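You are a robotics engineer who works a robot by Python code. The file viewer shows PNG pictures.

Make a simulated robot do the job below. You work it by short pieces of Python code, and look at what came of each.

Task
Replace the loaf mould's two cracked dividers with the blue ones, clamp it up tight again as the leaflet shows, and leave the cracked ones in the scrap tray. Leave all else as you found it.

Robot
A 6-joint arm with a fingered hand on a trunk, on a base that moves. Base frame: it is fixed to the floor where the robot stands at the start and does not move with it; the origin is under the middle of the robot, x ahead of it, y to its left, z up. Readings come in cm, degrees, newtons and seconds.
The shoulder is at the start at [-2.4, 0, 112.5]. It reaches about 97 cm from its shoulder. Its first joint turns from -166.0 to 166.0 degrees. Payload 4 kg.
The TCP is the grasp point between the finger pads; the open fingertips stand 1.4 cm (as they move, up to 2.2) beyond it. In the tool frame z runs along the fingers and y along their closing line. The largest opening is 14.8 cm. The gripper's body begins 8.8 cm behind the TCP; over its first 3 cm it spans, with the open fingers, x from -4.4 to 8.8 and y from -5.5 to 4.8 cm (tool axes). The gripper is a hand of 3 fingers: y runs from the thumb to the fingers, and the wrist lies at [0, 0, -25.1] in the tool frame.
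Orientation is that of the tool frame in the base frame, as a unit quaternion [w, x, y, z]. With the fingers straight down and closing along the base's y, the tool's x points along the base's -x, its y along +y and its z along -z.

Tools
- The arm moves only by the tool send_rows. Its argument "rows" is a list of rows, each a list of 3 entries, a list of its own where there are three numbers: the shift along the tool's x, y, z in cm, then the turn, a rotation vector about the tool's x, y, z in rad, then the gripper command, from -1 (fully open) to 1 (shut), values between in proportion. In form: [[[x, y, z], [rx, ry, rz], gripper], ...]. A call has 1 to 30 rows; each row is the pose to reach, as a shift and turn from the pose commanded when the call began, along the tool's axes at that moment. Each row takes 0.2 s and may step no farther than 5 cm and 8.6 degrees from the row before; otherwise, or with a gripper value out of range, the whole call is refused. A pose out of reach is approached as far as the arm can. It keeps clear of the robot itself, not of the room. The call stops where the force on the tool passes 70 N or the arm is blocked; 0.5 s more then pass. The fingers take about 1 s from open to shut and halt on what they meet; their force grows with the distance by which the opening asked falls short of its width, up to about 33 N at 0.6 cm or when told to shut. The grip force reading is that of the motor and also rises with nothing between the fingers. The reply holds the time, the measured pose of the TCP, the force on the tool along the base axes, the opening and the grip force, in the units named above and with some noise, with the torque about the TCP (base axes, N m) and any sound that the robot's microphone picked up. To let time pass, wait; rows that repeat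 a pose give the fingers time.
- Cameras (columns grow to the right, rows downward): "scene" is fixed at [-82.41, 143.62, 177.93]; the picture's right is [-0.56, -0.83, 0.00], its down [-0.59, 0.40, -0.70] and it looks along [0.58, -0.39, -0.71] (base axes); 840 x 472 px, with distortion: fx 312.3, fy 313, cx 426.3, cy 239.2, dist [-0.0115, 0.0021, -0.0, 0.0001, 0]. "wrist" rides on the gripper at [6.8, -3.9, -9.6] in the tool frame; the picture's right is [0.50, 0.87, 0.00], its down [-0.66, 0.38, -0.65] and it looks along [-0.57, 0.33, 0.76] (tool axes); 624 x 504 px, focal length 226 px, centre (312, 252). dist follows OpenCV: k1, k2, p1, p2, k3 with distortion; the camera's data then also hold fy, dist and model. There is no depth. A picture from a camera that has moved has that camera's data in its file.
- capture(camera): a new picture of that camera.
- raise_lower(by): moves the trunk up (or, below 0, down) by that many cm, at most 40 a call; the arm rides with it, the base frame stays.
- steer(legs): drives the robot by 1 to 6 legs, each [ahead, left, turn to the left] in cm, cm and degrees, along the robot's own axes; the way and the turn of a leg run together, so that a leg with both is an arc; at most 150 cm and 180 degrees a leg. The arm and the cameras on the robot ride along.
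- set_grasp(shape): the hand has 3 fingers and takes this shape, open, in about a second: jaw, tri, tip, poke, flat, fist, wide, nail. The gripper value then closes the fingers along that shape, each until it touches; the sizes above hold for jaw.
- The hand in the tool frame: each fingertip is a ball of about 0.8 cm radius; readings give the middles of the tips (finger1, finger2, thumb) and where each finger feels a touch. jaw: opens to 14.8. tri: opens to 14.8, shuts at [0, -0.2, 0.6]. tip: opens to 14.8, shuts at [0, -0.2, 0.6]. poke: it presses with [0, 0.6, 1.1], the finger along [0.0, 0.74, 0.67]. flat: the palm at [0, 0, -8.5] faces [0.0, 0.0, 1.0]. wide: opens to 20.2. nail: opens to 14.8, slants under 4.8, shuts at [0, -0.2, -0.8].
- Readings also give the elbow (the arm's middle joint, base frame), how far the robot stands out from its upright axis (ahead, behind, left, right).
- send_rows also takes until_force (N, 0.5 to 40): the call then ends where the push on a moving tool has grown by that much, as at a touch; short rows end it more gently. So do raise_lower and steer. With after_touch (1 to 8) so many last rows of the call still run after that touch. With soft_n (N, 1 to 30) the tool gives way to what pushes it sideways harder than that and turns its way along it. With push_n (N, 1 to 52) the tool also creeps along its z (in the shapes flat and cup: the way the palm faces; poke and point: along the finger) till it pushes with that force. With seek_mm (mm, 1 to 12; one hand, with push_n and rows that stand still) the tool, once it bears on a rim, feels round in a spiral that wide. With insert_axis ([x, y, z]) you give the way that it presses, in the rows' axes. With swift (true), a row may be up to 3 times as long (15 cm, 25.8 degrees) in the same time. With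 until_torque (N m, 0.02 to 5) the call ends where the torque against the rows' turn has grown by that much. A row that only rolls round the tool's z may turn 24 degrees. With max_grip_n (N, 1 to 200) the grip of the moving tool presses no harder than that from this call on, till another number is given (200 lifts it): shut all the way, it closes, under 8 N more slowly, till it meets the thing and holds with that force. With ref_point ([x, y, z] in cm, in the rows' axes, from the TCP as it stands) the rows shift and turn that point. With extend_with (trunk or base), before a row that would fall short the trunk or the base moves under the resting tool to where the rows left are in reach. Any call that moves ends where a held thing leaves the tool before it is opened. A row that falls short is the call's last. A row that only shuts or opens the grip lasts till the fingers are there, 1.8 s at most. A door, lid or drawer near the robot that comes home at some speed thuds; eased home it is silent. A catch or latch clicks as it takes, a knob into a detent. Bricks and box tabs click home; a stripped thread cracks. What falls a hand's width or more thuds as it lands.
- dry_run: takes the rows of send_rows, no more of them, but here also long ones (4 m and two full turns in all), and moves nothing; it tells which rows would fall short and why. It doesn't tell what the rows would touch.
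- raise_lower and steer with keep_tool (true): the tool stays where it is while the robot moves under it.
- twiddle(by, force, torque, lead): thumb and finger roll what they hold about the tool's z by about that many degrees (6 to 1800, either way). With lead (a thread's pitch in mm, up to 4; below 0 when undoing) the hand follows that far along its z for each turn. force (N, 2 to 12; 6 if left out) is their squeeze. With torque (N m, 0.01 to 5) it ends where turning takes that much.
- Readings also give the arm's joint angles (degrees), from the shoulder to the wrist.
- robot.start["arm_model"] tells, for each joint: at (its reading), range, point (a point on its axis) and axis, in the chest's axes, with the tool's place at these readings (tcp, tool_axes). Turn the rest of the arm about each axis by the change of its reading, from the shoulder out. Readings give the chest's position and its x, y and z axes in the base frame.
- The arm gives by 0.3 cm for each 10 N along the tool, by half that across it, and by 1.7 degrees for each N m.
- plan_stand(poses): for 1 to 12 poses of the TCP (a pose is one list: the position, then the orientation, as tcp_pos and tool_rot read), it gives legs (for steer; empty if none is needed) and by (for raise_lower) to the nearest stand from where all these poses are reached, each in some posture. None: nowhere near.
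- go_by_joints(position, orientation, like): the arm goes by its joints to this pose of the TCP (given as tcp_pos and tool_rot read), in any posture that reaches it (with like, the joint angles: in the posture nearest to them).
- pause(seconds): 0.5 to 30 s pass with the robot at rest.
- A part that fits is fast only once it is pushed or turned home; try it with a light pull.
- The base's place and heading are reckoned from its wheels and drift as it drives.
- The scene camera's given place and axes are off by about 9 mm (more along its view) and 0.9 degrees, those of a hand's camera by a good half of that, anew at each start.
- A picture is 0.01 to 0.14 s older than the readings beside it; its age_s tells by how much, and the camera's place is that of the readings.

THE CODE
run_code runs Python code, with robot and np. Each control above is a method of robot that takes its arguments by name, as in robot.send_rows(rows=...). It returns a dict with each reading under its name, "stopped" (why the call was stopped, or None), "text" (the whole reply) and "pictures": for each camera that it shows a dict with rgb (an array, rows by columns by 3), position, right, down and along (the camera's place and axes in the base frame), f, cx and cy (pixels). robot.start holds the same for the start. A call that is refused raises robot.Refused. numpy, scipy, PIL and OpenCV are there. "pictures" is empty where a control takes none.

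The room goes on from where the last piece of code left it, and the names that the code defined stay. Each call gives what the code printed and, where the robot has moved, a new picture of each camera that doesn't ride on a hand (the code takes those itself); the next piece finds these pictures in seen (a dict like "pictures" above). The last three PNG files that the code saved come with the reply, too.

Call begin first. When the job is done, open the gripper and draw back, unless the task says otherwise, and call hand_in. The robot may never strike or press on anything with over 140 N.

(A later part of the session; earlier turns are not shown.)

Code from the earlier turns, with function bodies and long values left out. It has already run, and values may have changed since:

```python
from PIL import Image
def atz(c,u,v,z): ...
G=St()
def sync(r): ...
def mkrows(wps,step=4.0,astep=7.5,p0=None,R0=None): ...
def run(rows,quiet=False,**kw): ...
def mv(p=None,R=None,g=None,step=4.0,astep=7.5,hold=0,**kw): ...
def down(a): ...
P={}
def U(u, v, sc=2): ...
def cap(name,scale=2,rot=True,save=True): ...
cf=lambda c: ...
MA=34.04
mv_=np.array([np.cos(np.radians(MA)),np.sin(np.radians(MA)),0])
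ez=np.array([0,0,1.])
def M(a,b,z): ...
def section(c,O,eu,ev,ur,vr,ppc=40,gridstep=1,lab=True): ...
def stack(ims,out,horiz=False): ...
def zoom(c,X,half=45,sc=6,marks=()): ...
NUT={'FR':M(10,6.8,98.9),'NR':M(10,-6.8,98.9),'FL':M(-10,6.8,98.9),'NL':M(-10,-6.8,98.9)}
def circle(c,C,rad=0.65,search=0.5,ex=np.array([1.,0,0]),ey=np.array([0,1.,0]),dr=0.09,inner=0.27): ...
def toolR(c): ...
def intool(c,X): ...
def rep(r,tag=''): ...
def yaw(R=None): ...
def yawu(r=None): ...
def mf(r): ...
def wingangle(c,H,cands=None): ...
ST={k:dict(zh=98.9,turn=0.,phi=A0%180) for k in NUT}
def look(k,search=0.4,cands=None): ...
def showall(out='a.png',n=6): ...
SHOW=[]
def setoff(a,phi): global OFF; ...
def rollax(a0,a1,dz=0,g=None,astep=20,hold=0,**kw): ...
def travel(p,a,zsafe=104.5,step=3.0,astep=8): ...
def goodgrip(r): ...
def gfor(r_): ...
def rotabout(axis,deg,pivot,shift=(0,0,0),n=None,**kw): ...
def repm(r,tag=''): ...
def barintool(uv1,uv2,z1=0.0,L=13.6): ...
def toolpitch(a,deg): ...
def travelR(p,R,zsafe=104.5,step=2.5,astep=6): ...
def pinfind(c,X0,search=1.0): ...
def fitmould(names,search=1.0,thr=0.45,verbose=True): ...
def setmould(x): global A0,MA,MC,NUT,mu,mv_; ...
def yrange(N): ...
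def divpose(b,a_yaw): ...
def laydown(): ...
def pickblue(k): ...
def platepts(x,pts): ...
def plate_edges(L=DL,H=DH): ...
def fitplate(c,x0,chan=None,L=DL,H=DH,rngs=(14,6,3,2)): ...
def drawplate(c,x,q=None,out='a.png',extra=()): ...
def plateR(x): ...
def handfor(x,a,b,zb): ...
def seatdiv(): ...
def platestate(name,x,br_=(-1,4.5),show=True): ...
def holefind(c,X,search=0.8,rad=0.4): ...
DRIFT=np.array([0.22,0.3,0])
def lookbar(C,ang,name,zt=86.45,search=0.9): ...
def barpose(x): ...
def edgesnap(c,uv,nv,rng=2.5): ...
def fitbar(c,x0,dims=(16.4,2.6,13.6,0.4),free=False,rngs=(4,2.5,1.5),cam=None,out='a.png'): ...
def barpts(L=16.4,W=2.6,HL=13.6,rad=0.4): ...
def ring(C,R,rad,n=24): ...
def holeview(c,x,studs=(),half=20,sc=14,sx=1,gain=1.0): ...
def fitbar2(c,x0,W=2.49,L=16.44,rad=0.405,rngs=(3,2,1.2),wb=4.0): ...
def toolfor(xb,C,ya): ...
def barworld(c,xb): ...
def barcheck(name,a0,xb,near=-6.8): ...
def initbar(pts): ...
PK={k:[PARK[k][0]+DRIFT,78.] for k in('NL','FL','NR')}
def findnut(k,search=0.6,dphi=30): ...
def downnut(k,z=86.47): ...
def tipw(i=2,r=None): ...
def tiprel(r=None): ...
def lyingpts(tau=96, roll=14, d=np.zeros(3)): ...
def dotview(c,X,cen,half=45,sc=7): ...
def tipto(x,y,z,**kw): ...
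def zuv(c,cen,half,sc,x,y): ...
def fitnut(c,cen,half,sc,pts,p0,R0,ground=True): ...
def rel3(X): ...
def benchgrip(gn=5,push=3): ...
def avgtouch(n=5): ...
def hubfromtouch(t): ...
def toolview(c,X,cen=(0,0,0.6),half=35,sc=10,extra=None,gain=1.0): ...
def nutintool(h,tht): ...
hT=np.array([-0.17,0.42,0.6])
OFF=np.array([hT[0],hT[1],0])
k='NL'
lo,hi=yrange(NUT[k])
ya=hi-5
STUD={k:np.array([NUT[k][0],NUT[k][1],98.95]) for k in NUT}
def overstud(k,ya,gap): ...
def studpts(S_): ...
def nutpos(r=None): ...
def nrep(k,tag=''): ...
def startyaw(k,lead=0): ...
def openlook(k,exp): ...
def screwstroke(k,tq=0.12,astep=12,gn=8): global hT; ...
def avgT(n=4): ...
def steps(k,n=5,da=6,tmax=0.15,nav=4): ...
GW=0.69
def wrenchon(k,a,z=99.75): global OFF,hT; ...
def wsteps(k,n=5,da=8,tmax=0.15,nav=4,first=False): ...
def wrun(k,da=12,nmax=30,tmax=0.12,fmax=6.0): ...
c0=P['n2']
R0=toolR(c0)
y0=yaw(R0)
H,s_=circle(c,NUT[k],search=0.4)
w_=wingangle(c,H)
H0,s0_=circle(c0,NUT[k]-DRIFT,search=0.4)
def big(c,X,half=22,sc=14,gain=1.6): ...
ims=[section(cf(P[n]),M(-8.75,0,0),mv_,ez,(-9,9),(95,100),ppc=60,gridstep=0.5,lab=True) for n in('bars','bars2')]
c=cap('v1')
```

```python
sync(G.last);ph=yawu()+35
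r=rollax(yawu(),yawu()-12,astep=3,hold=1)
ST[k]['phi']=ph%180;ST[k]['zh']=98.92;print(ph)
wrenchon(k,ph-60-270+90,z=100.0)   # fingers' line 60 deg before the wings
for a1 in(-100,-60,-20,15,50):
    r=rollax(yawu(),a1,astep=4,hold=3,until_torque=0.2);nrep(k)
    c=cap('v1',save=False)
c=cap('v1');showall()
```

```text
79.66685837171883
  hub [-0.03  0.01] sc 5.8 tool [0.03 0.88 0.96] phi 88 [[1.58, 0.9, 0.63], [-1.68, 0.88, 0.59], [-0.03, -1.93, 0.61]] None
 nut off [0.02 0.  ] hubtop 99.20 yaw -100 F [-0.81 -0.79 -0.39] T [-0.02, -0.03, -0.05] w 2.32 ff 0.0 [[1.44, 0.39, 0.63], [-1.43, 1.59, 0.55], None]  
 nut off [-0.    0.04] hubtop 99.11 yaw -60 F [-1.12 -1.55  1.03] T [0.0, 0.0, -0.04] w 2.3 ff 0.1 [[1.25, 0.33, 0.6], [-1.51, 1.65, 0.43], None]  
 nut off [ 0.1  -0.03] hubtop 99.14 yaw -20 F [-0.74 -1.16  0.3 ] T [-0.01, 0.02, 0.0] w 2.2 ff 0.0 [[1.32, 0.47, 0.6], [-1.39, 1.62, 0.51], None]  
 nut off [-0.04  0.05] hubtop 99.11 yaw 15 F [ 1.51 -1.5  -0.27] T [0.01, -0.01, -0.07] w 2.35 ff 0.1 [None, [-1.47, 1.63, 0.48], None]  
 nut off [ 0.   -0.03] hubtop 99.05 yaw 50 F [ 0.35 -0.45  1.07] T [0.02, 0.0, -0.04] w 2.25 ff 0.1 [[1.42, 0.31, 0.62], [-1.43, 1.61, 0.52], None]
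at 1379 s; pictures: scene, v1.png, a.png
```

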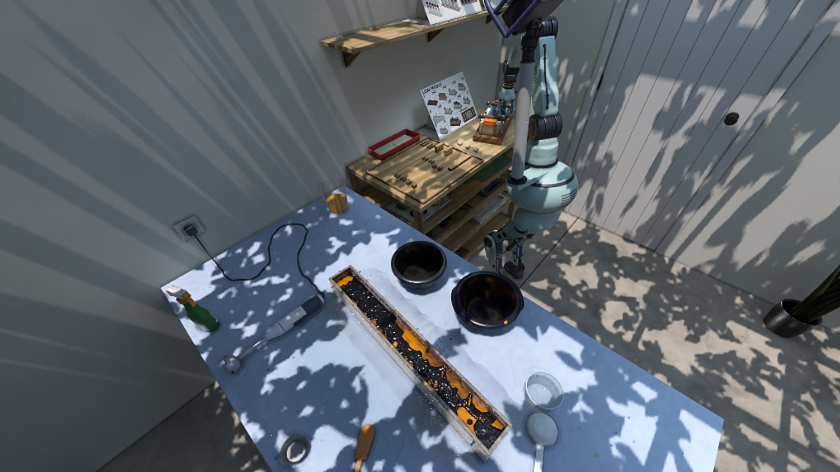

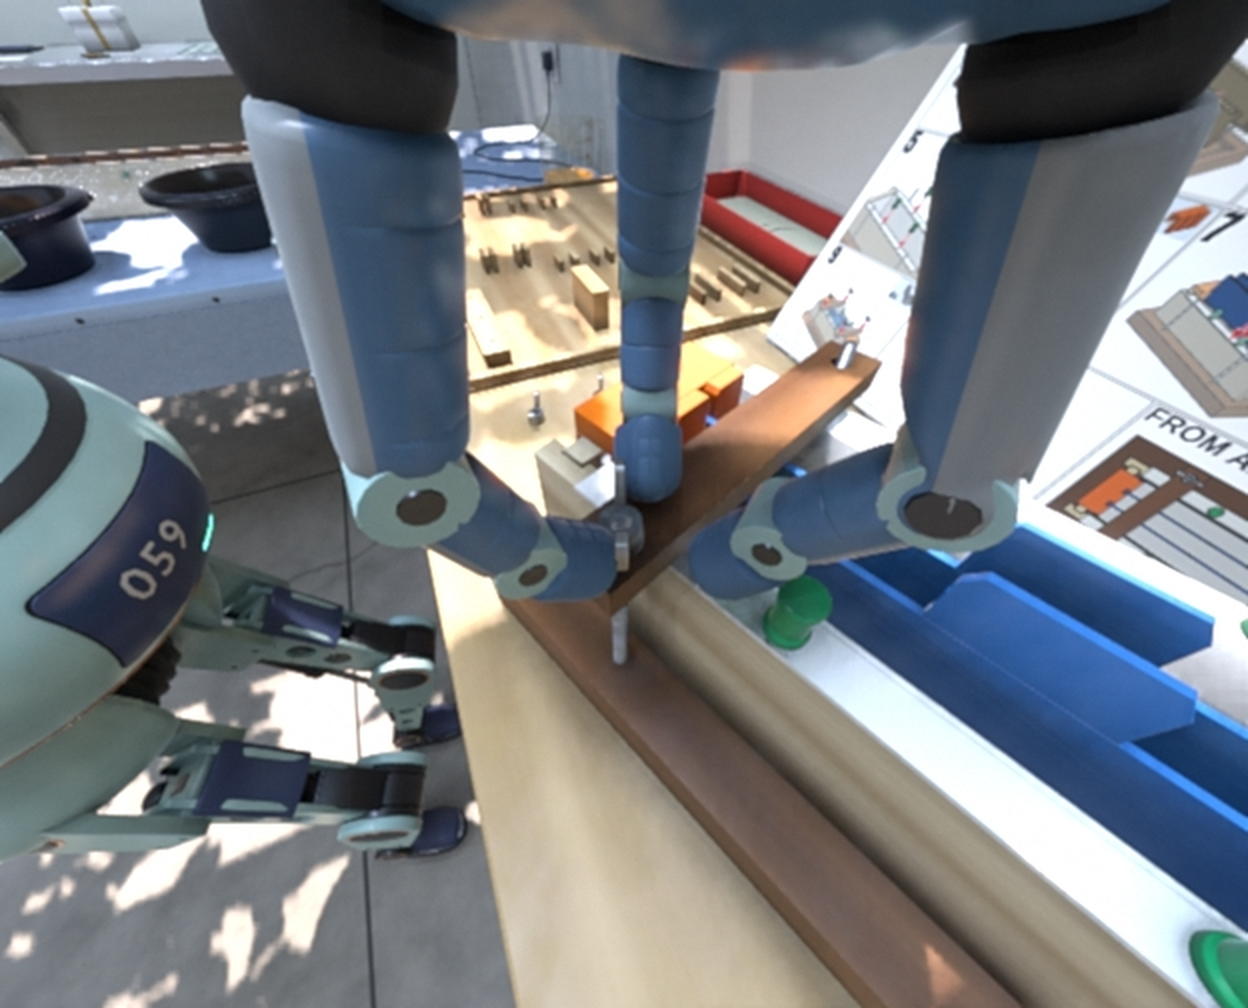

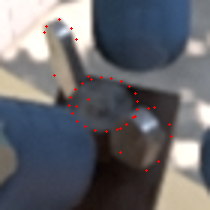

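```python
sync(G.last);ph=yawu()+35
r=rollax(yawu(),yawu()-12,astep=3,hold=1)
ST[k]['phi']=ph%180;ST[k]['zh']=99.0;print(ph)
wrenchon(k,ph-60-180,z=100.0)
for a1 in(-90,-50,-10,30):
    r=rollax(yawu(),a1,astep=4,hold=3,until_torque=0.2);nrep(k)
sync(G.last);ph=yawu()+35
r=rollax(yawu(),yawu()-12,astep=3,hold=1)
r=mv(G.p+[0,0,2.2],step=0.5,quiet=True);r=mv(g=0.4,quiet=True)
ST[k]['zh']=99.05;c,H,s_,w_=look(k,cands=ph+np.arange(-20,21,2.));print(w_,H-NUT[k]);ST[k]['phi']=w_[0]%180;ST[k]['turn']=1447-(w_[0]+540-46);print(ST[k])
r=travel(M(0,-13,104.5),MA-15);c=cap('bars3',save=False);SHOW.clear()
ims=[section(cf(P[n]),M(-8.75,0,0),mv_,ez,(-9,9),(95,100),ppc=60,gridstep=0.5,lab=True) for n in('bars','bars3')]
stack(ims,'a.png')
```

```text
84.79847502400729
Traceback (most recent call last):
  File "code158", line 5, in <module>
    wrenchon(k,ph-60-180,z=100.0)
    ~~~~~~~~^^^^^^^^^^^^^^^^^^^^^
  File "code150", line 11, in wrenchon
    r=run(rows,quiet=True,max_grip_n=200)
  File "code3", line 29, in run
    r=robot.send_rows(rows=rel(ch),**kw); G.last=r
Refused: row 4 steps farther than a row can; nothing moved
at 1381 s; pictures: scene
```

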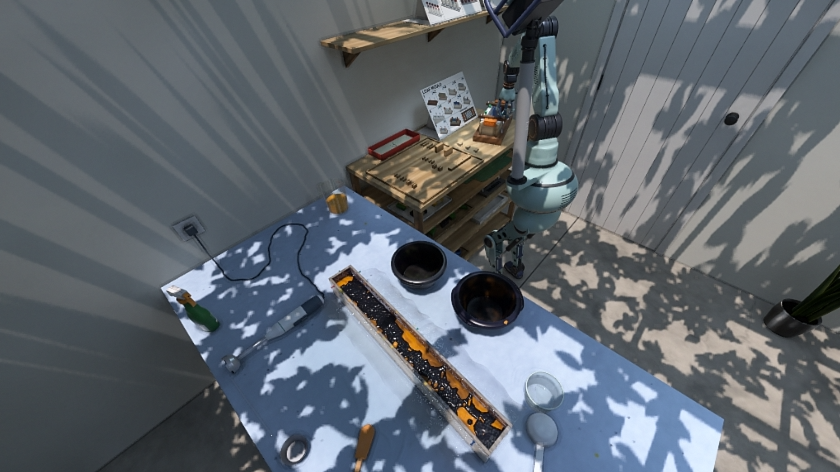

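```python
def wrenchon(k,a,z=99.85):
    global OFF,hT
    N=NUT[k];OFF=np.array([0,0.96,0]);hT=np.array([0,0.96,0.85])
    sync(G.last);a0=yawu();zt=max(101.8,G.p[2])
    rows=mkrows([([G.p[0],G.p[1],zt],down(a0),G.g)],1.0);n=max(1,int(np.ceil(abs(a-a0)/8)));p1=rows[-1][0];p2=np.array([N[0],N[1],101.8])-down(a)@OFF
    n=max(n,int(np.ceil(np.linalg.norm(p2-p1)/2)))
    rows+=[(p1+(p2-p1)*i/n,down(a0+(a-a0)*i/n),GW) for i in range(1,n+1)]+[(p2,down(a),GW)]*3
    r=run(rows,quiet=True,max_grip_n=200)
    r=mv([p2[0],p2[1],z],step=0.4,hold=1,quiet=True,until_force=5)
    for it in range(3):
        c,H,s_,w_=look(k,cands=ST[k]['phi']+np.arange(-20,21,2.));t=intool(c,H);e=t[:2]-OFF[:2];ez_=z-G.p[2]
        if s_<5.5: e=intool(c,NUT[k])[:2]-OFF[:2]
        if (np.linalg.norm(e)<0.15 and abs(ez_)<0.13) or it==2: break
        SHOW.pop();mv(G.p+0.7*(G.R@[e[0],e[1],0]+[0,0,ez_]),hold=1,quiet=True)
    print('  hub',(H-NUT[k])[:2],'sc %.1f'%s_,'tool',t,'phi %.0f'%w_[0],G.last['fingertips'],G.last.get('touch'))
wrenchon(k,ph-60-180,z=100.0)
for a1 in(-90,-50,-10,30):
    r=rollax(yawu(),a1,astep=4,hold=3,until_torque=0.2);nrep(k)
sync(G.last);ph=yawu()+35
r=rollax(yawu(),yawu()-12,astep=3,hold=1)
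r=mv(G.p+[0,0,2.2],step=0.5,quiet=True);r=mv(g=0.4,quiet=True)
ST[k]['zh']=99.05;c,H,s_,w_=look(k,cands=ph+np.arange(-20,21,2.));print(w_,H-NUT[k]);ST[k]['phi']=w_[0]%180;ST[k]['turn']=1447-(w_[0]+540-46);print(ST[k])
r=travel(M(0,-13,104.5),MA-15);c=cap('bars3',save=False);SHOW.clear()
ims=[section(cf(P[n]),M(-8.75,0,0),mv_,ez,(-9,9),(95,100),ppc=60,gridstep=0.5,lab=True) for n in('bars','bars3')]
stack(ims,'a.png')
```

```text
hub [ 0.02 -0.26] sc 5.2 tool [0.18 1.11 0.89] phi 79 [[1.73, 0.87, 0.61], [-1.74, 1.02, 0.59], [-0.03, -1.93, 0.61]] None
 nut off [-0.17 -0.34] hubtop 99.03 yaw -90 F [2.82 0.94 0.41] T [0.06, -0.01, -0.02] w 2.29 ff 0.0 [[1.28, 0.37, 0.57], None, None]  
 nut off [-0.09 -0.23] hubtop 99.17 yaw -50 F [ 1.31  2.36 -0.09] T [0.03, -0.02, -0.03] w 2.33 ff 0.1 [[1.3, 0.4, 0.58], None, None]  
 nut off [-0.05 -0.26] hubtop 99.19 yaw -10 F [ 0.59  1.6  -0.3 ] T [-0.01, -0.03, -0.05] w 2.29 ff 0.0 [[1.3, 0.34, 0.59], None, None]  
 nut off [-0.17 -0.16] hubtop 99.26 yaw 30 F [ 1.16 -2.03  0.12] T [0.0, -0.02, -0.04] w 2.24 ff 0.1 [None, [-1.47, 1.64, 0.4], None]  
(np.float64(62.90719898157461), np.float32(6.161825), np.float32(2.2346041)) [-0.13 -0.18  0.15]
{'zh': 99.05, 'turn': np.float64(890.0928010184253), 'phi': np.float64(62.90719898157461)}
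at 1409 s; pictures: scene, a.png
```

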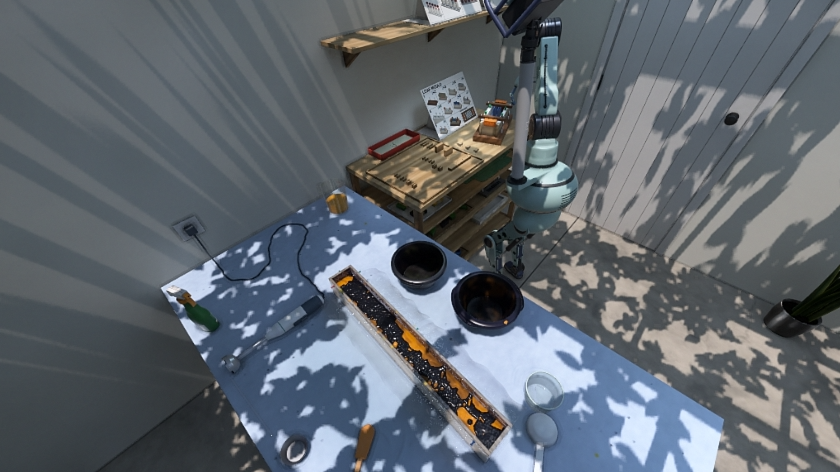

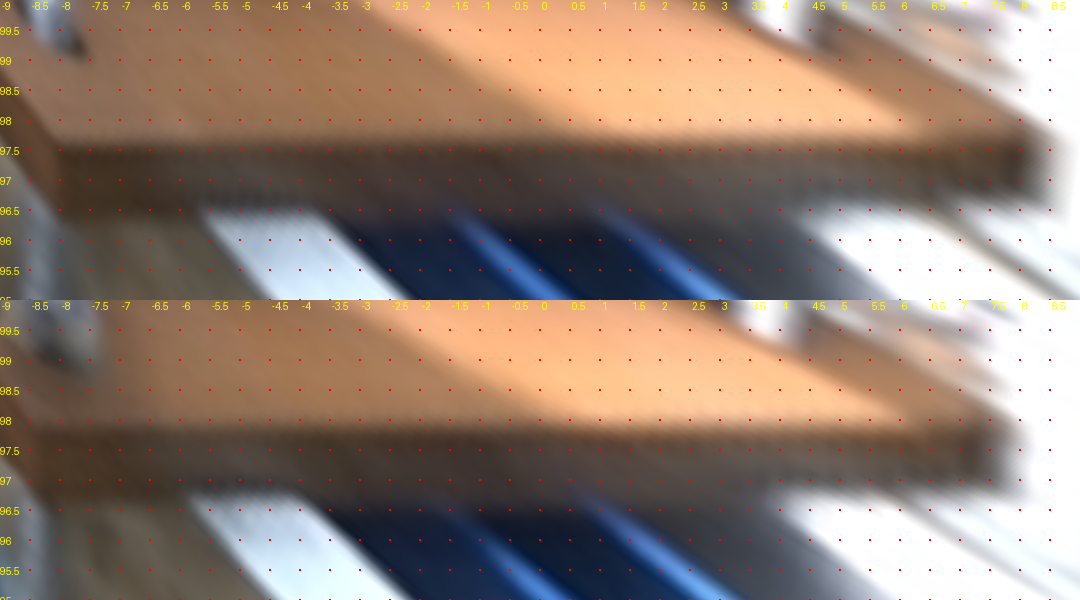

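```python
def picknut(k):
    ya=PK[k][1]-120;sync(G.last)
    r=travel(PK[k][0]+[0,0,3.0],ya)
    if abs(G.g-0.4)>0.01: mv(g=0.4,hold=2,quiet=True)
    c,H,s_,w_=findnut(k,0.9);SHOW.pop()
    if s_<8: print('unsure');return None
    PK[k][0]=H;PK[k][1]=w_[0]
    ya=PK[k][1]-120;setoff(ya,PK[k][1]);R=down(ya);T=H-R@OFF;T[2]=86.7
    r=mv(T,R,step=0.5,hold=1,quiet=True)
    c,H,s_,w_=findnut(k,0.4,10);SHOW.pop();e=intool(c,H)[:2]-OFF[:2];T=G.p+0.8*(G.R@[e[0],e[1],0]);T[2]=min(G.p[2],86.55)
    r=mv(T,R,hold=1,quiet=True)
    for i in range(4):
        if r.get('touch'): break
        r=mv(hold=3,quiet=True,push_n=1.5)
    rep(r,'touch')
    c,H,s_,w_=findnut(k,0.4,10)
    r=mv(g=1,hold=5,quiet=True,max_grip_n=5);rep(r,'shut')
    for i in range(3):
        if goodgrip(r) and r['finger_force']>3.5: break
        r=mv(G.p+[0,0,0.04],hold=4,quiet=True);rep(r,'shut')
    r=mv(G.p+[0,0,0.3],step=0.1,hold=3,quiet=True);rep(r,'up')
    t=avgtouch(5);print(t)
    if t is None: return None
    h=hubfromtouch(t);print(h,G.last['fingertips']);c=cap('g3',save=False);sync(G.last)
    SHOW.append(toolview(c,nutintool(h[0],60),gain=1.4,sc=8));return h[0]
k='FL';h=picknut(k);showall()
```

```text
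FL hub [38.32 29.59 85.85] sc 15.0 phi (np.float64(78.0), np.float32(3.007955), np.float32(1.5681789)) tool [-0.04 -0.53  3.24]
FL hub [38.3  29.62 85.85] sc 11.9 phi (np.float64(80.0), np.float32(2.7149), 0) tool [ 0.12 -0.03  0.73]
touch pos [38.2, 29.62, 86.53] yaw -41.7 F [0.7, -0.5, 2.5] T [-0.01, 0.01, -0.01] w 4.44 ff 0.0 touch [[2.72, 1.03, 1.56], [-2.61, 1.48, 1.5], [0.12, -3.18, 1.44]]  
FL hub [38.4  29.61 85.85] sc 11.5 phi (np.float64(78.0), np.float32(2.8896422), 0) tool [-0.19  0.13  0.69]
shut pos [38.21, 29.76, 86.69] yaw -41.7 F [-0.31, 0.53, 3.9] T [0.06, 0.0, -0.02] w 0.54 ff 4.7 touch [[0.77, 0.58, 1.43], [-0.8, 0.56, 0.99], [-0.16, -0.47, 0.7]]  
up pos [38.0, 29.63, 86.68] yaw -41.7 F [0.15, -0.21, -0.08] T [0.01, 0.03, 0.0] w 0.59 ff 4.6 touch [[0.44, 0.38, 0.78], [-0.66, 0.52, 0.65], [-0.06, -0.37, 0.54]]  
[[ 0.39  0.47  0.68]
 [-0.69  0.51  0.68]
 [-0.11 -0.33  0.72]]
(array([-0.16,  0.26,  0.69]), array([0.01, 0.01, 0.01])) [[1.01, 0.61, 0.55], [-1.2, 0.61, 0.69], [-0.03, -0.94, 0.59]]
at 1424 s; pictures: scene, a.png
```

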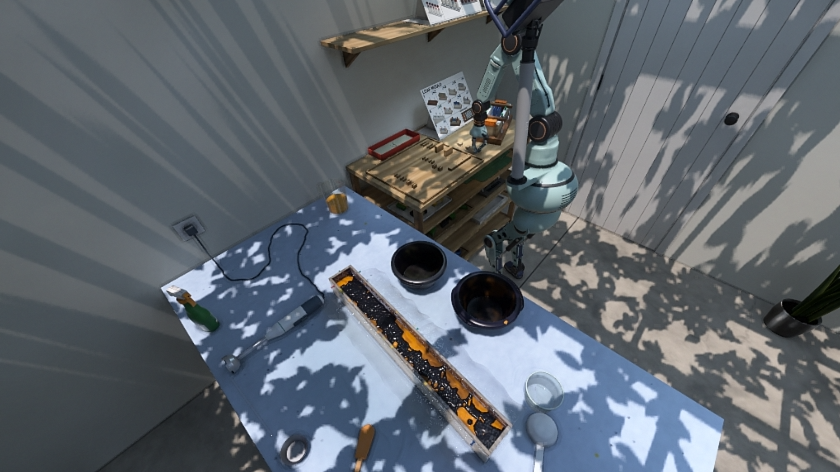

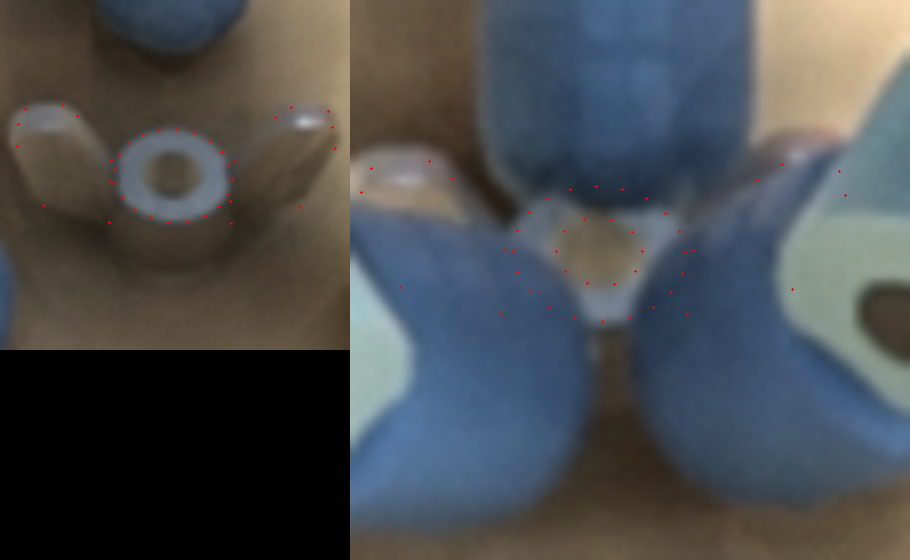

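```python
def testlift(steps=(0.25,0.3)):
    for d in steps:
        r=mv(G.p+[0,0,d],step=0.15,hold=3,quiet=True)
        t=avgtouch(4);print(r['tcp_pos'],None if t is None else (hubfromtouch(t),t[:,2]),G.last['fingertips'],G.last['finger_force'])
        if t is None or t[:,2].max()>0.85: return None
    return hubfromtouch(t)[0]
h=testlift()
c=cap('g3',save=False);sync(G.last)
if h is not None: toolview(c,nutintool(h,60),gain=1.4,sc=8).save('a.png')
```

```text
[38.18, 29.62, 87.11] ((array([-0.13,  0.23,  0.7 ]), array([0.09, 0.09, 0.07])), array([0.7 , 0.69, 0.7 ])) [[1.01, 0.61, 0.55], [-1.26, 0.65, 0.58], [-0.03, -0.94, 0.59]] 5.1
[38.17, 29.58, 87.33] ((array([-0.08,  0.27,  0.71]), array([0.07, 0.07, 0.05])), array([0.69, 0.72, 0.71])) [[1.01, 0.61, 0.55], [-1.26, 0.65, 0.58], [-0.03, -0.94, 0.59]] 4.7
at 1430 s; pictures: scene, a.png
```

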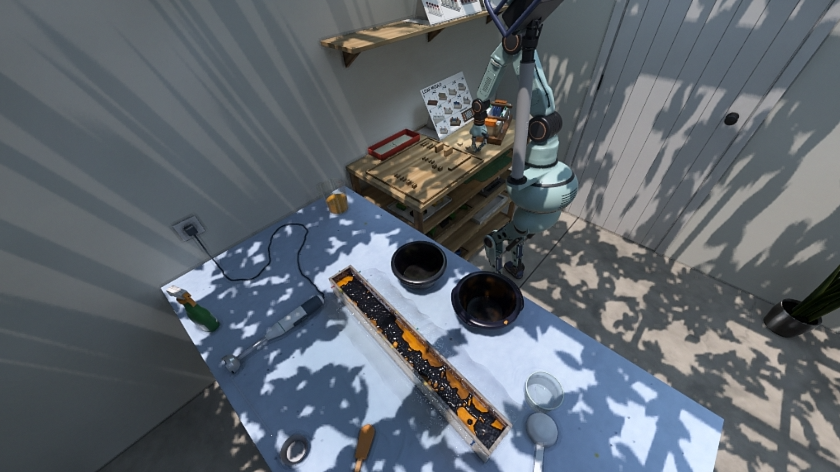

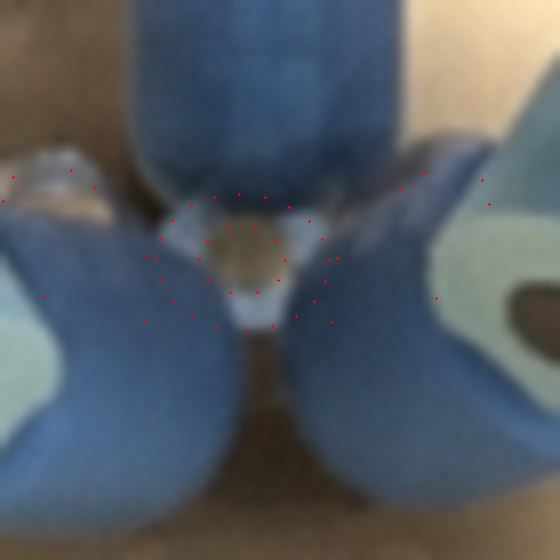

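```python
def carry(k,h,tht=57):
    global hT,OFF,ya,lo,hi
    hT=np.array(h);OFF=np.array([hT[0],hT[1],0]);lo,hi=yrange(NUT[k]);ya=hi-5
    r=travel(overstud(k,ya,3.2),ya,zsafe=104,step=2,astep=6);rep(r,'over');print(r['fingertips'],r['joint angles'])
    t=avgtouch(3);print(None if t is None else hubfromtouch(t))
    c=cap('s0',save=False);sync(G.last)
    toolview(c,nutintool(hT,tht),cen=(0,0.3,2.6),half=50,sc=8,extra=studpts(STUD[k]),gain=1.2).save('a.png')
carry('FL',[-0.14,0.25,0.70])
```

```text
t 1432.2 pos [38.25, 29.6, 98.72] F [-0.2, 0.5, -0.1] T [0.04, 0.03, 0.0] w 0.0 ff 3.7 stop stopped in row 8: the held thing left the tool; the commanded pose is now the measured one
   | heard: thud
over pos [38.25, 29.6, 98.72] yaw -41.7 F [-0.2, 0.5, -0.1] T [0.04, 0.03, 0.0] w 0.0 ff 3.7 touch None stopped in row 8: the held thing left the tool; the commanded pose is now the measured one ['heard: thud']
[[0.7, 0.61, 0.68], [-0.64, 0.5, 0.66], [-0.06, -0.72, 0.71]] [-9.3, 5.8, 0.0, 127.7, -2.0, 39.2, -37.3]
None
at 1434 s; pictures: scene, a.png
```

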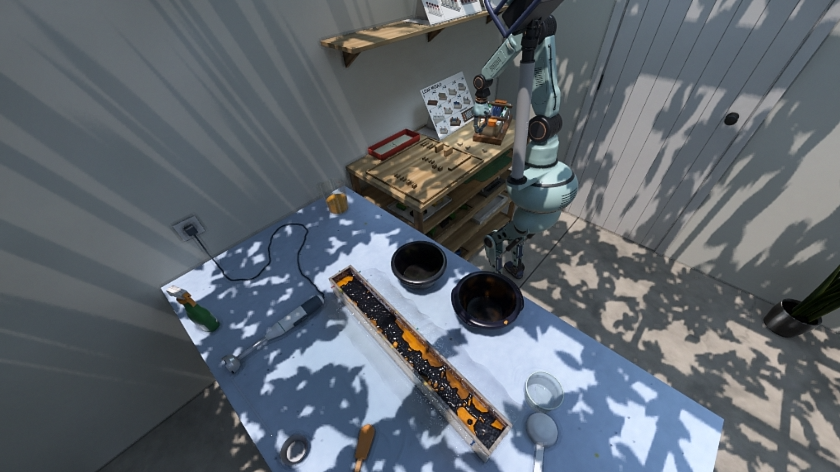

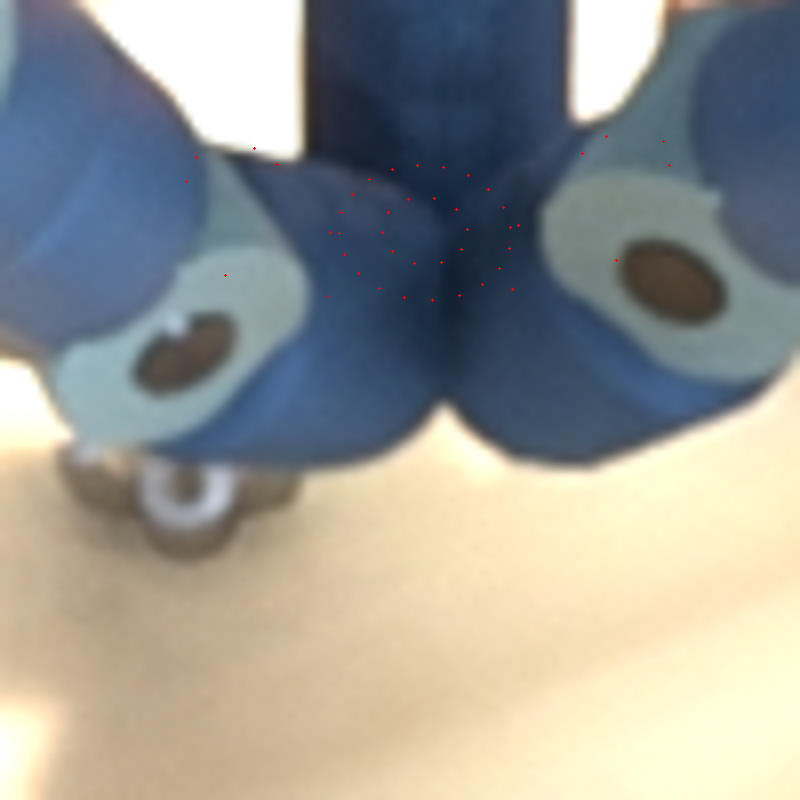

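```python
r=mv(g=0.0,hold=3,quiet=True)
c=cap('fall')
```

```text
at 1439 s; pictures: scene, fall.png
```

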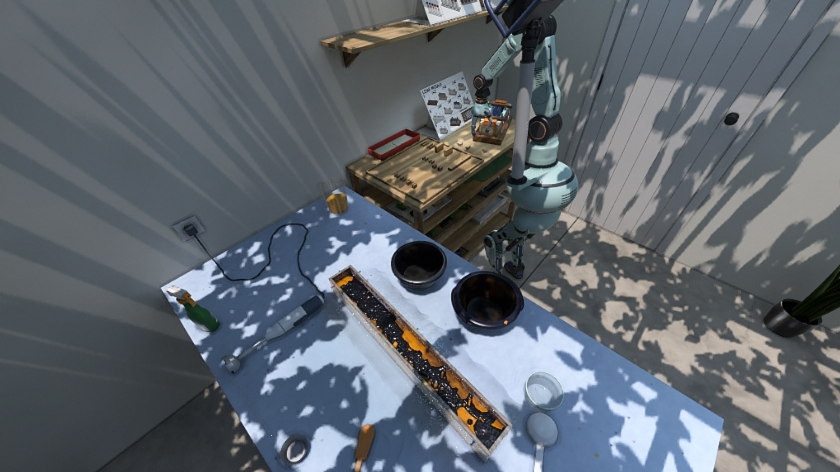

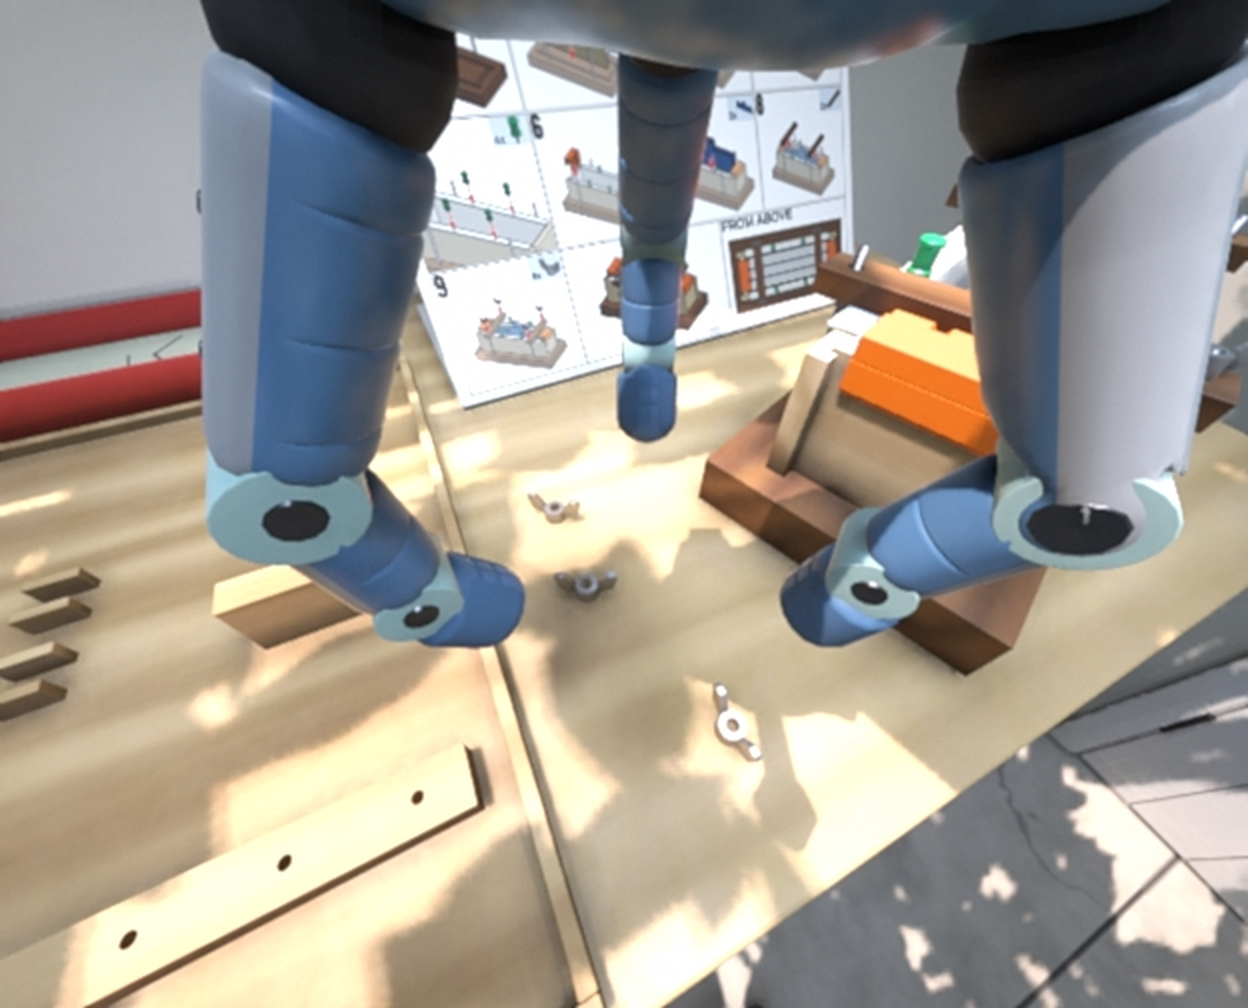

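```python
c=P['fall'];X=atz(cf(c),*U(732,725),85.87);H,s_=circle(c,X,search=0.4);w_=wingangle(c,H);print(H,s_,w_)
PK['FL']=[H,w_[0]]
r=robot.set_grasp(shape='nail');sync(r);G.g=-1;print(r['fingertips'])
ims=[]
for g in(0.3,0.5,0.65,0.8,1.0):
    r=mv(g=g,hold=5,quiet=True,max_grip_n=5);print(g,r['grip_width'],r['fingertips'])
    c=cap('nl',save=False);ims.append(Image.fromarray(c['rgb']).rotate(180).crop((182,150,462,350)).resize((560,400),Image.BICUBIC))
stack([stack(ims[:3],None,True),stack(ims[3:],None,True)],'a.png')
```

```text
[35.32 25.82 85.87] 13.157544 (np.float64(12.0), np.float32(5.7439623), np.float32(2.4612706))
[[6.97, 4.13, 0.56], [-7.08, 4.1, 0.67], [0.02, -8.1, 0.53]]
0.3 5.18 [[2.95, 1.69, -0.61], [-2.83, 1.76, -0.63], [-0.05, -3.36, -0.51]]
0.5 3.73 [[2.37, 1.33, -0.8], [-2.27, 1.21, -0.88], [-0.03, -2.75, -0.86]]
0.65 2.54 [[1.79, 0.95, -0.78], [-1.77, 1.01, -0.74], [0.0, -2.14, -0.8]]
0.8 1.5 [[1.26, 0.73, -0.86], [-1.2, 0.74, -0.92], [0.02, -1.44, -0.88]]
1.0 0.0 [[0.65, 0.41, -0.64], [-0.58, 0.4, -0.68], [0.02, -0.74, -0.79]]
at 1453 s; pictures: scene, a.png
```

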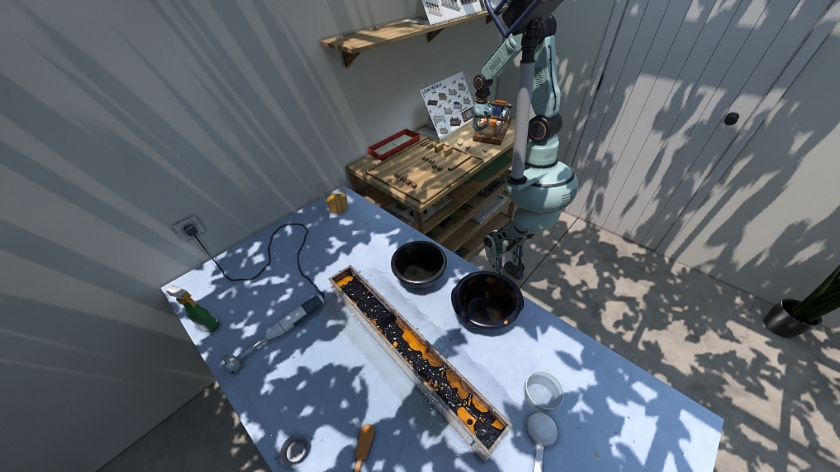

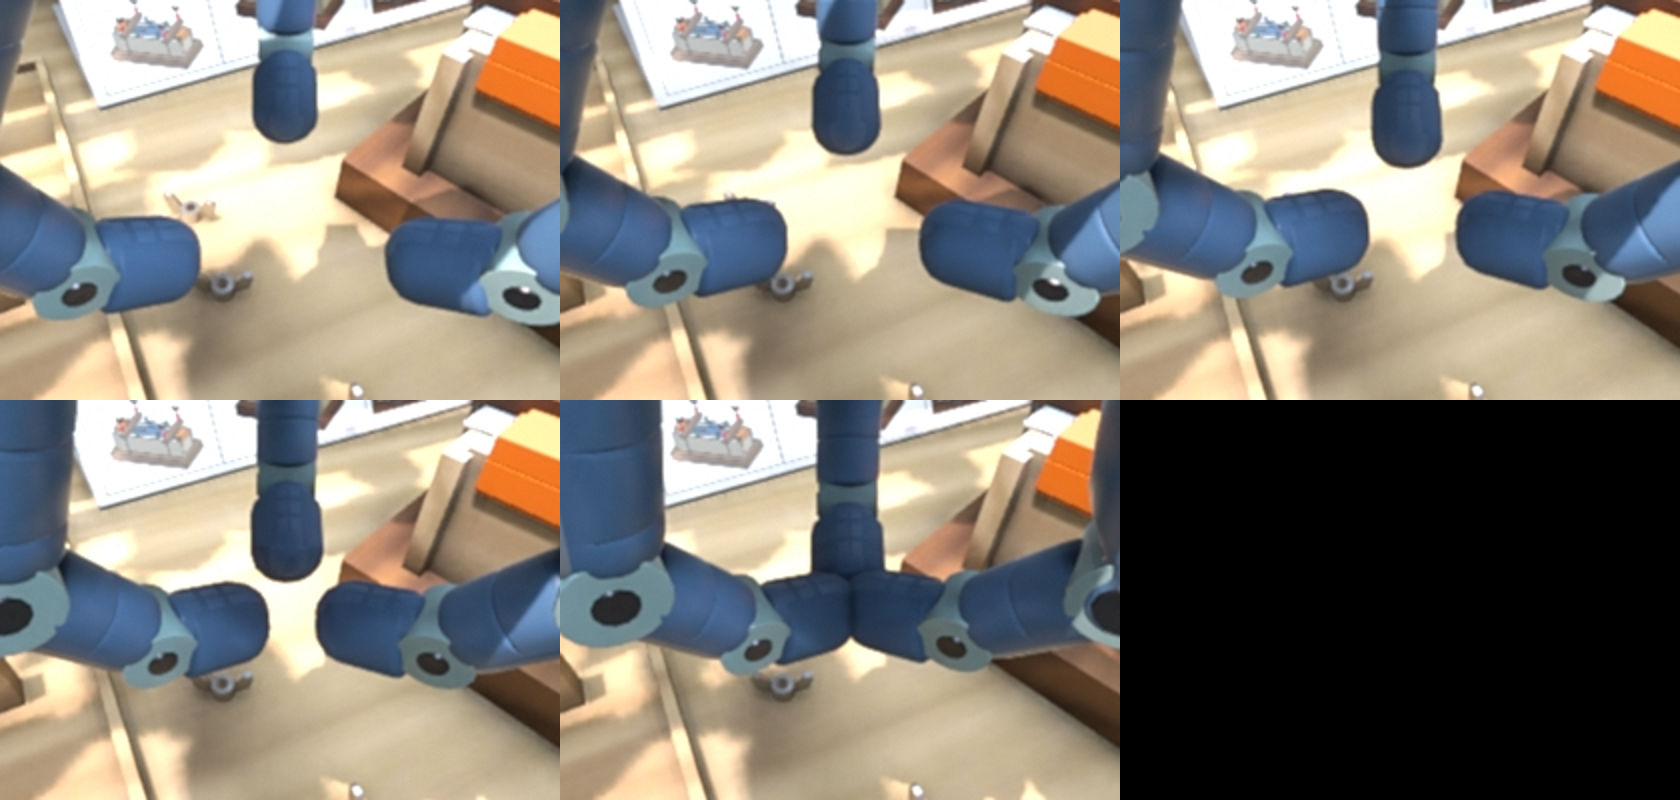

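```python
k='FL';sync(G.last);r=mv(g=0.5,hold=3,quiet=True)
ya=PK[k][1]-120
r=travel(PK[k][0]+[0,0,2.0],ya,zsafe=92)
c,H,s_,w_=findnut(k,0.6);SHOW.pop();PK[k]=[H,w_[0]]
ya=PK[k][1]-120;setoff(ya,PK[k][1]);R=down(ya);T=H-R@OFF;T[2]=85.5
r=mv(T,R,step=0.3,hold=1,quiet=True,until_force=4);rep(r)
c,H,s_,w_=findnut(k,0.4,10);SHOW.pop();e=intool(c,H)[:2]-OFF[:2];T=G.p+0.8*(G.R@[e[0],e[1],0])
r=mv(T,R,hold=1,quiet=True)
for i in range(6):
    r=mv(hold=3,quiet=True,push_n=3)
    if r.get('touch') and mf(r)[2]>1.5: break
rep(r,'touch');print(r['fingertips'])
c,H,s_,w_=findnut(k,0.4,10);showall()
```

```text
FL hub [35.36 25.81 85.87] sc 10.6 phi (np.float64(12.0), np.float32(3.5383863), np.float32(1.6264153)) tool [-0.06  0.09  1.88]
 pos [35.19, 25.87, 85.46] yaw -108.0 F [-0.1, 0.0, -0.2] T [0.02, 0.02, -0.01] w 3.53 ff 0.1 touch None  
FL hub [35.5  25.61 85.87] sc 8.6 phi (np.float64(8.0), np.float32(2.2244878), 0) tool [-0.16  0.36 -0.4 ]
touch pos [35.63, 25.73, 84.96] yaw -108.1 F [0.36, 0.11, 3.26] T [-0.04, -0.07, 0.0] w 3.67 ff 0.0 touch [[1.89, 1.16, 0.0], [-1.77, 1.45, 0.02], None]  
[[2.38, 1.32, -0.83], [-2.24, 1.34, -0.84], [0.01, -2.57, -0.8]]
FL hub [35.27 25.52 85.87] sc 7.6 phi (np.float64(12.0), np.float32(2.8979387), 0) tool [-0.32 -0.28 -0.91]
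at 1465 s; pictures: scene, a.png
```

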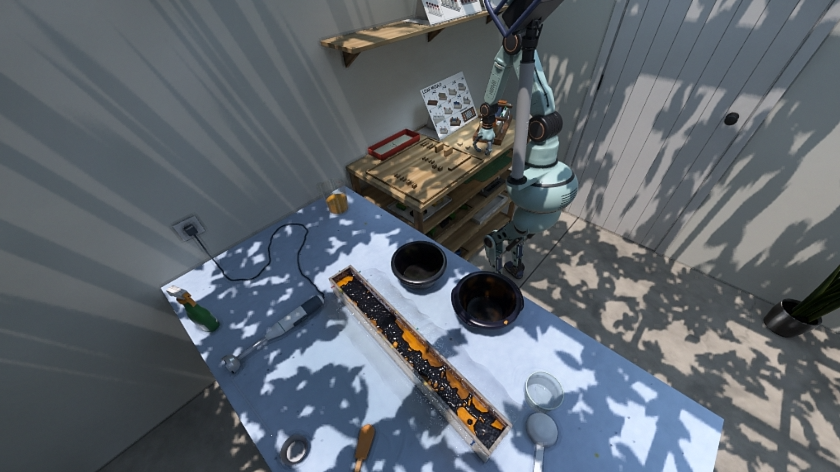

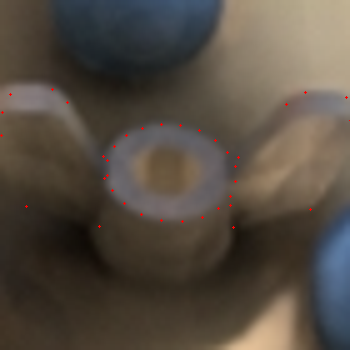

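```python
e=intool(c,H)[:2]-OFF[:2]
r=run([(G.p+[0,0,0.2],R,G.g),(G.p+G.R@[e[0],e[1],0]*0.85+[0,0,0.2],R,G.g),(G.p+G.R@[e[0],e[1],0]*0.85+[0,0,0.05],R,G.g)],quiet=True)
for i in range(6):
    r=mv(hold=3,quiet=True,push_n=3)
    if r.get('touch') and mf(r)[2]>1.5: break
rep(r,'touch')
c,H,s_,w_=findnut(k,0.4,10)
r=mv(g=1,hold=4,quiet=True,max_grip_n=5,push_n=3);rep(r,'shut');print(r['fingertips'])
r=mv(G.p+[0,0,0.4],step=0.2,hold=3,quiet=True);rep(r,'up');print(r['fingertips'])
t=avgtouch(4);print(t)
c=cap('g3',save=False);sync(G.last)
SHOW.append(toolview(c,nutintool(np.array([OFF[0],OFF[1],-0.9]),60),cen=(0,0,-0.7),half=42,gain=1.4,sc=8));showall()
```

```text
touch pos [35.25, 25.47, 85.06] yaw -108.0 F [0.37, -0.31, 2.38] T [-0.02, 0.01, -0.01] w 3.77 ff 0.1 touch [None, [-1.92, 1.12, -0.06], [0.02, -2.62, -0.03]]  
FL hub [35.43 25.78 85.87] sc 8.7 phi (np.float64(10.0), np.float32(2.708274), 0) tool [ 0.35  0.07 -0.8 ]
shut pos [35.24, 25.49, 85.08] yaw -108.0 F [-0.17, -0.3, 3.14] T [0.0, -0.02, -0.03] w 1.11 ff 3.8 touch [[0.72, 0.82, -0.4], [-1.0, 0.66, -0.36], [-0.27, -1.1, -0.32]]  
[[1.14, 0.7, -0.74], [-1.35, 0.69, -0.81], [-0.08, -1.31, -0.82]]
up pos [35.3, 25.75, 85.22] yaw -108.0 F [-0.19, -0.46, -0.05] T [-0.03, 0.0, -0.01] w 1.14 ff 4.4 touch [[0.54, 0.54, -0.79], [-0.65, 0.37, -0.79], [-0.43, -0.93, -0.94]]  
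[[1.02, 0.46, -0.89], [-1.19, 0.68, -0.8], [-0.01, -1.3, -0.87]]
[[ 0.5   0.61 -0.82]
 [-0.7   0.35 -0.75]
 [-0.47 -0.87 -0.82]]
at 1473 s; pictures: scene, a.png
```

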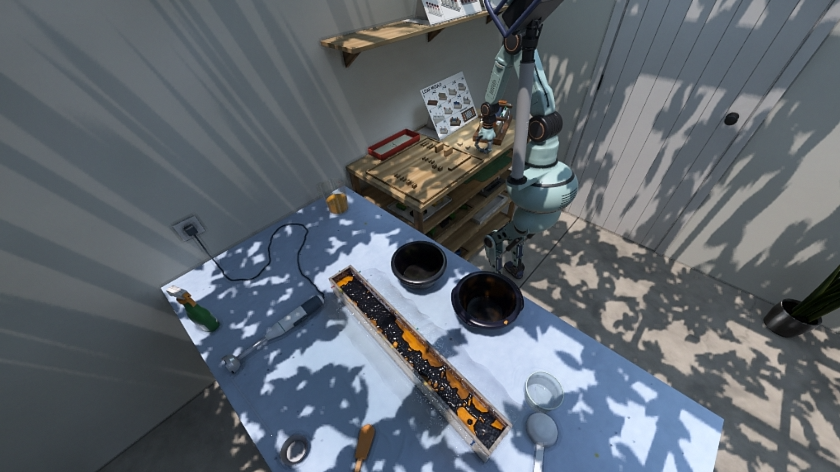

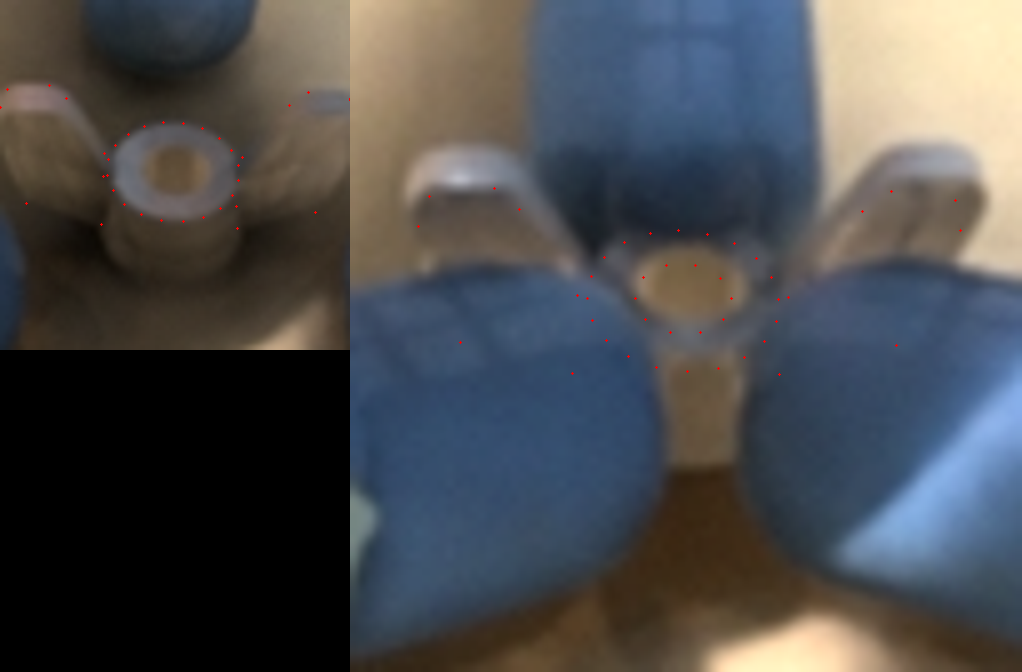

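```python
def shake(n=2):
    p0=G.p.copy();R0=G.R.copy();d=np.array([1.0,0,0]);d2=np.array([0,1.0,0])
    seq=[ez*0.2,d*1.0+ez*0.2,-d*1.0+ez*0.2,d2+ez*0.2,-d2+ez*0.2,ez*0.2,ez*1.3,ez*0.2,ez*1.3,ez*0.2]
    for i in range(n):
        r=run([(p0+s,R0,1.0) for s in seq*2]+[(p0+0.2*ez,R0,1.0)]*2,quiet=True)
        t=avgtouch(3);print(r['stopped'],None if t is None else np.round(t,2).tolist(),G.last['fingertips'],G.last['finger_force'])
        if t is None: return None
    return t
t=shake(2)
c=cap('g4',save=False);sync(G.last)
stack([toolview(P[n],nutintool(np.array([-0.15,0.05,-0.98]),60),cen=(0,0,-0.7),half=42,gain=1.4,sc=8) for n in('g3','g4')],'a.png',True)
```

```text
None [[0.5, 0.7, -0.77], [-0.67, 0.43, -0.8], [-0.42, -0.87, -0.93]] [[0.97, 0.57, -0.74], [-1.24, 0.67, -0.84], [-0.02, -1.18, -0.93]] 5.0
None [[0.5, 0.51, -0.76], [-0.69, 0.32, -0.78], [-0.4, -0.81, -0.76]] [[1.01, 0.45, -0.91], [-1.23, 0.62, -0.8], [0.05, -1.32, -0.92]] 4.9
at 1485 s; pictures: scene, a.png
```

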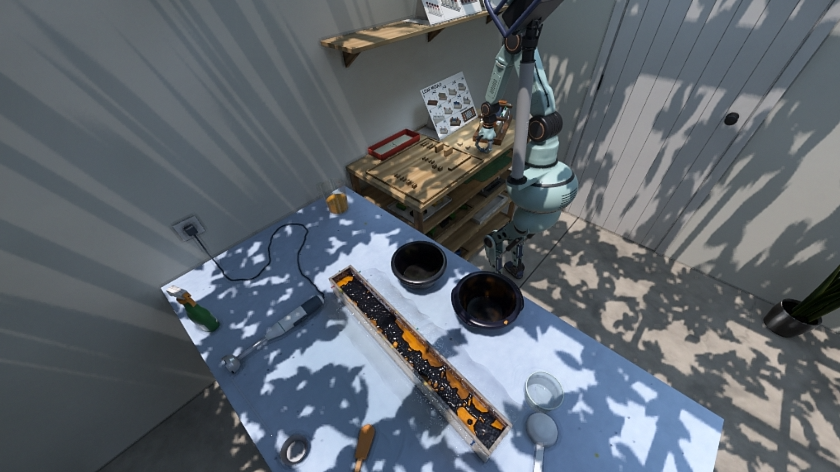

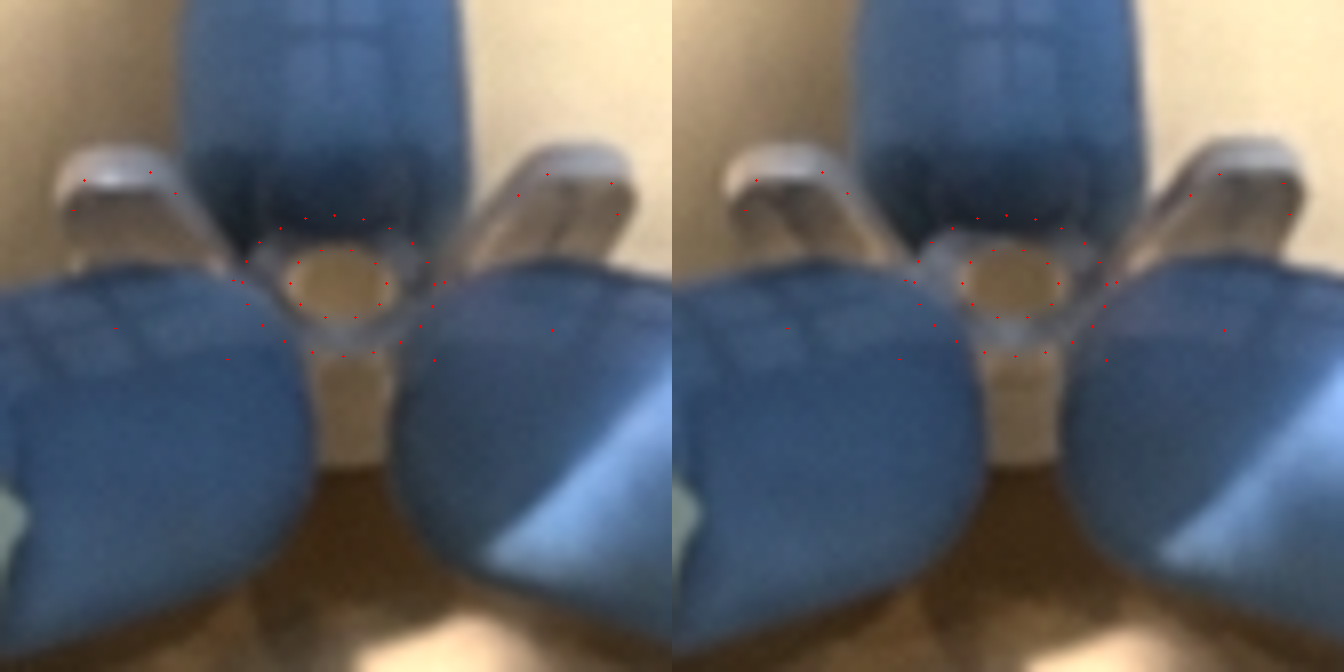

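```python
def carry(k,h,tht=60):
    global hT,OFF,ya,lo,hi
    hT=np.array(h);OFF=np.array([hT[0],hT[1],0]);lo,hi=yrange(NUT[k]);ya=hi-5
    r=mv(G.p+[0,0,3],step=0.6,quiet=True)
    if r['stopped']: return
    r=travel(overstud(k,ya,3.2),ya,zsafe=102.3,step=1.2,astep=5);rep(r,'over');print(r['fingertips'],r['joint angles'])
    t=avgtouch(3);print(t)
    c=cap('s0',save=False);sync(G.last)
    toolview(c,nutintool(hT,tht),cen=(0,0.1,1.0),half=58,sc=8,extra=studpts(STUD[k]),gain=1.2).save('a.png')
carry('FL',[-0.12,0.0,-1.02])
```

```text
over pos [52.58, 14.58, 102.05] yaw 62.5 F [0.2, -0.2, 0.7] T [0.0, -0.03, -0.03] w 1.1 ff 5.6 touch [[0.46, 0.71, -0.8], [-0.66, 0.37, -0.83], [-0.49, -0.91, -0.73]]  
[[1.01, 0.45, -0.91], [-1.27, 0.67, -0.87], [0.05, -1.32, -0.92]] [10.8, 20.8, 0.0, 96.6, 1.7, 54.9, -163.9]
[[ 0.49  0.69 -0.81]
 [-0.74  0.39 -0.81]
 [-0.49 -0.9  -0.81]]
at 1499 s; pictures: scene, a.png
```

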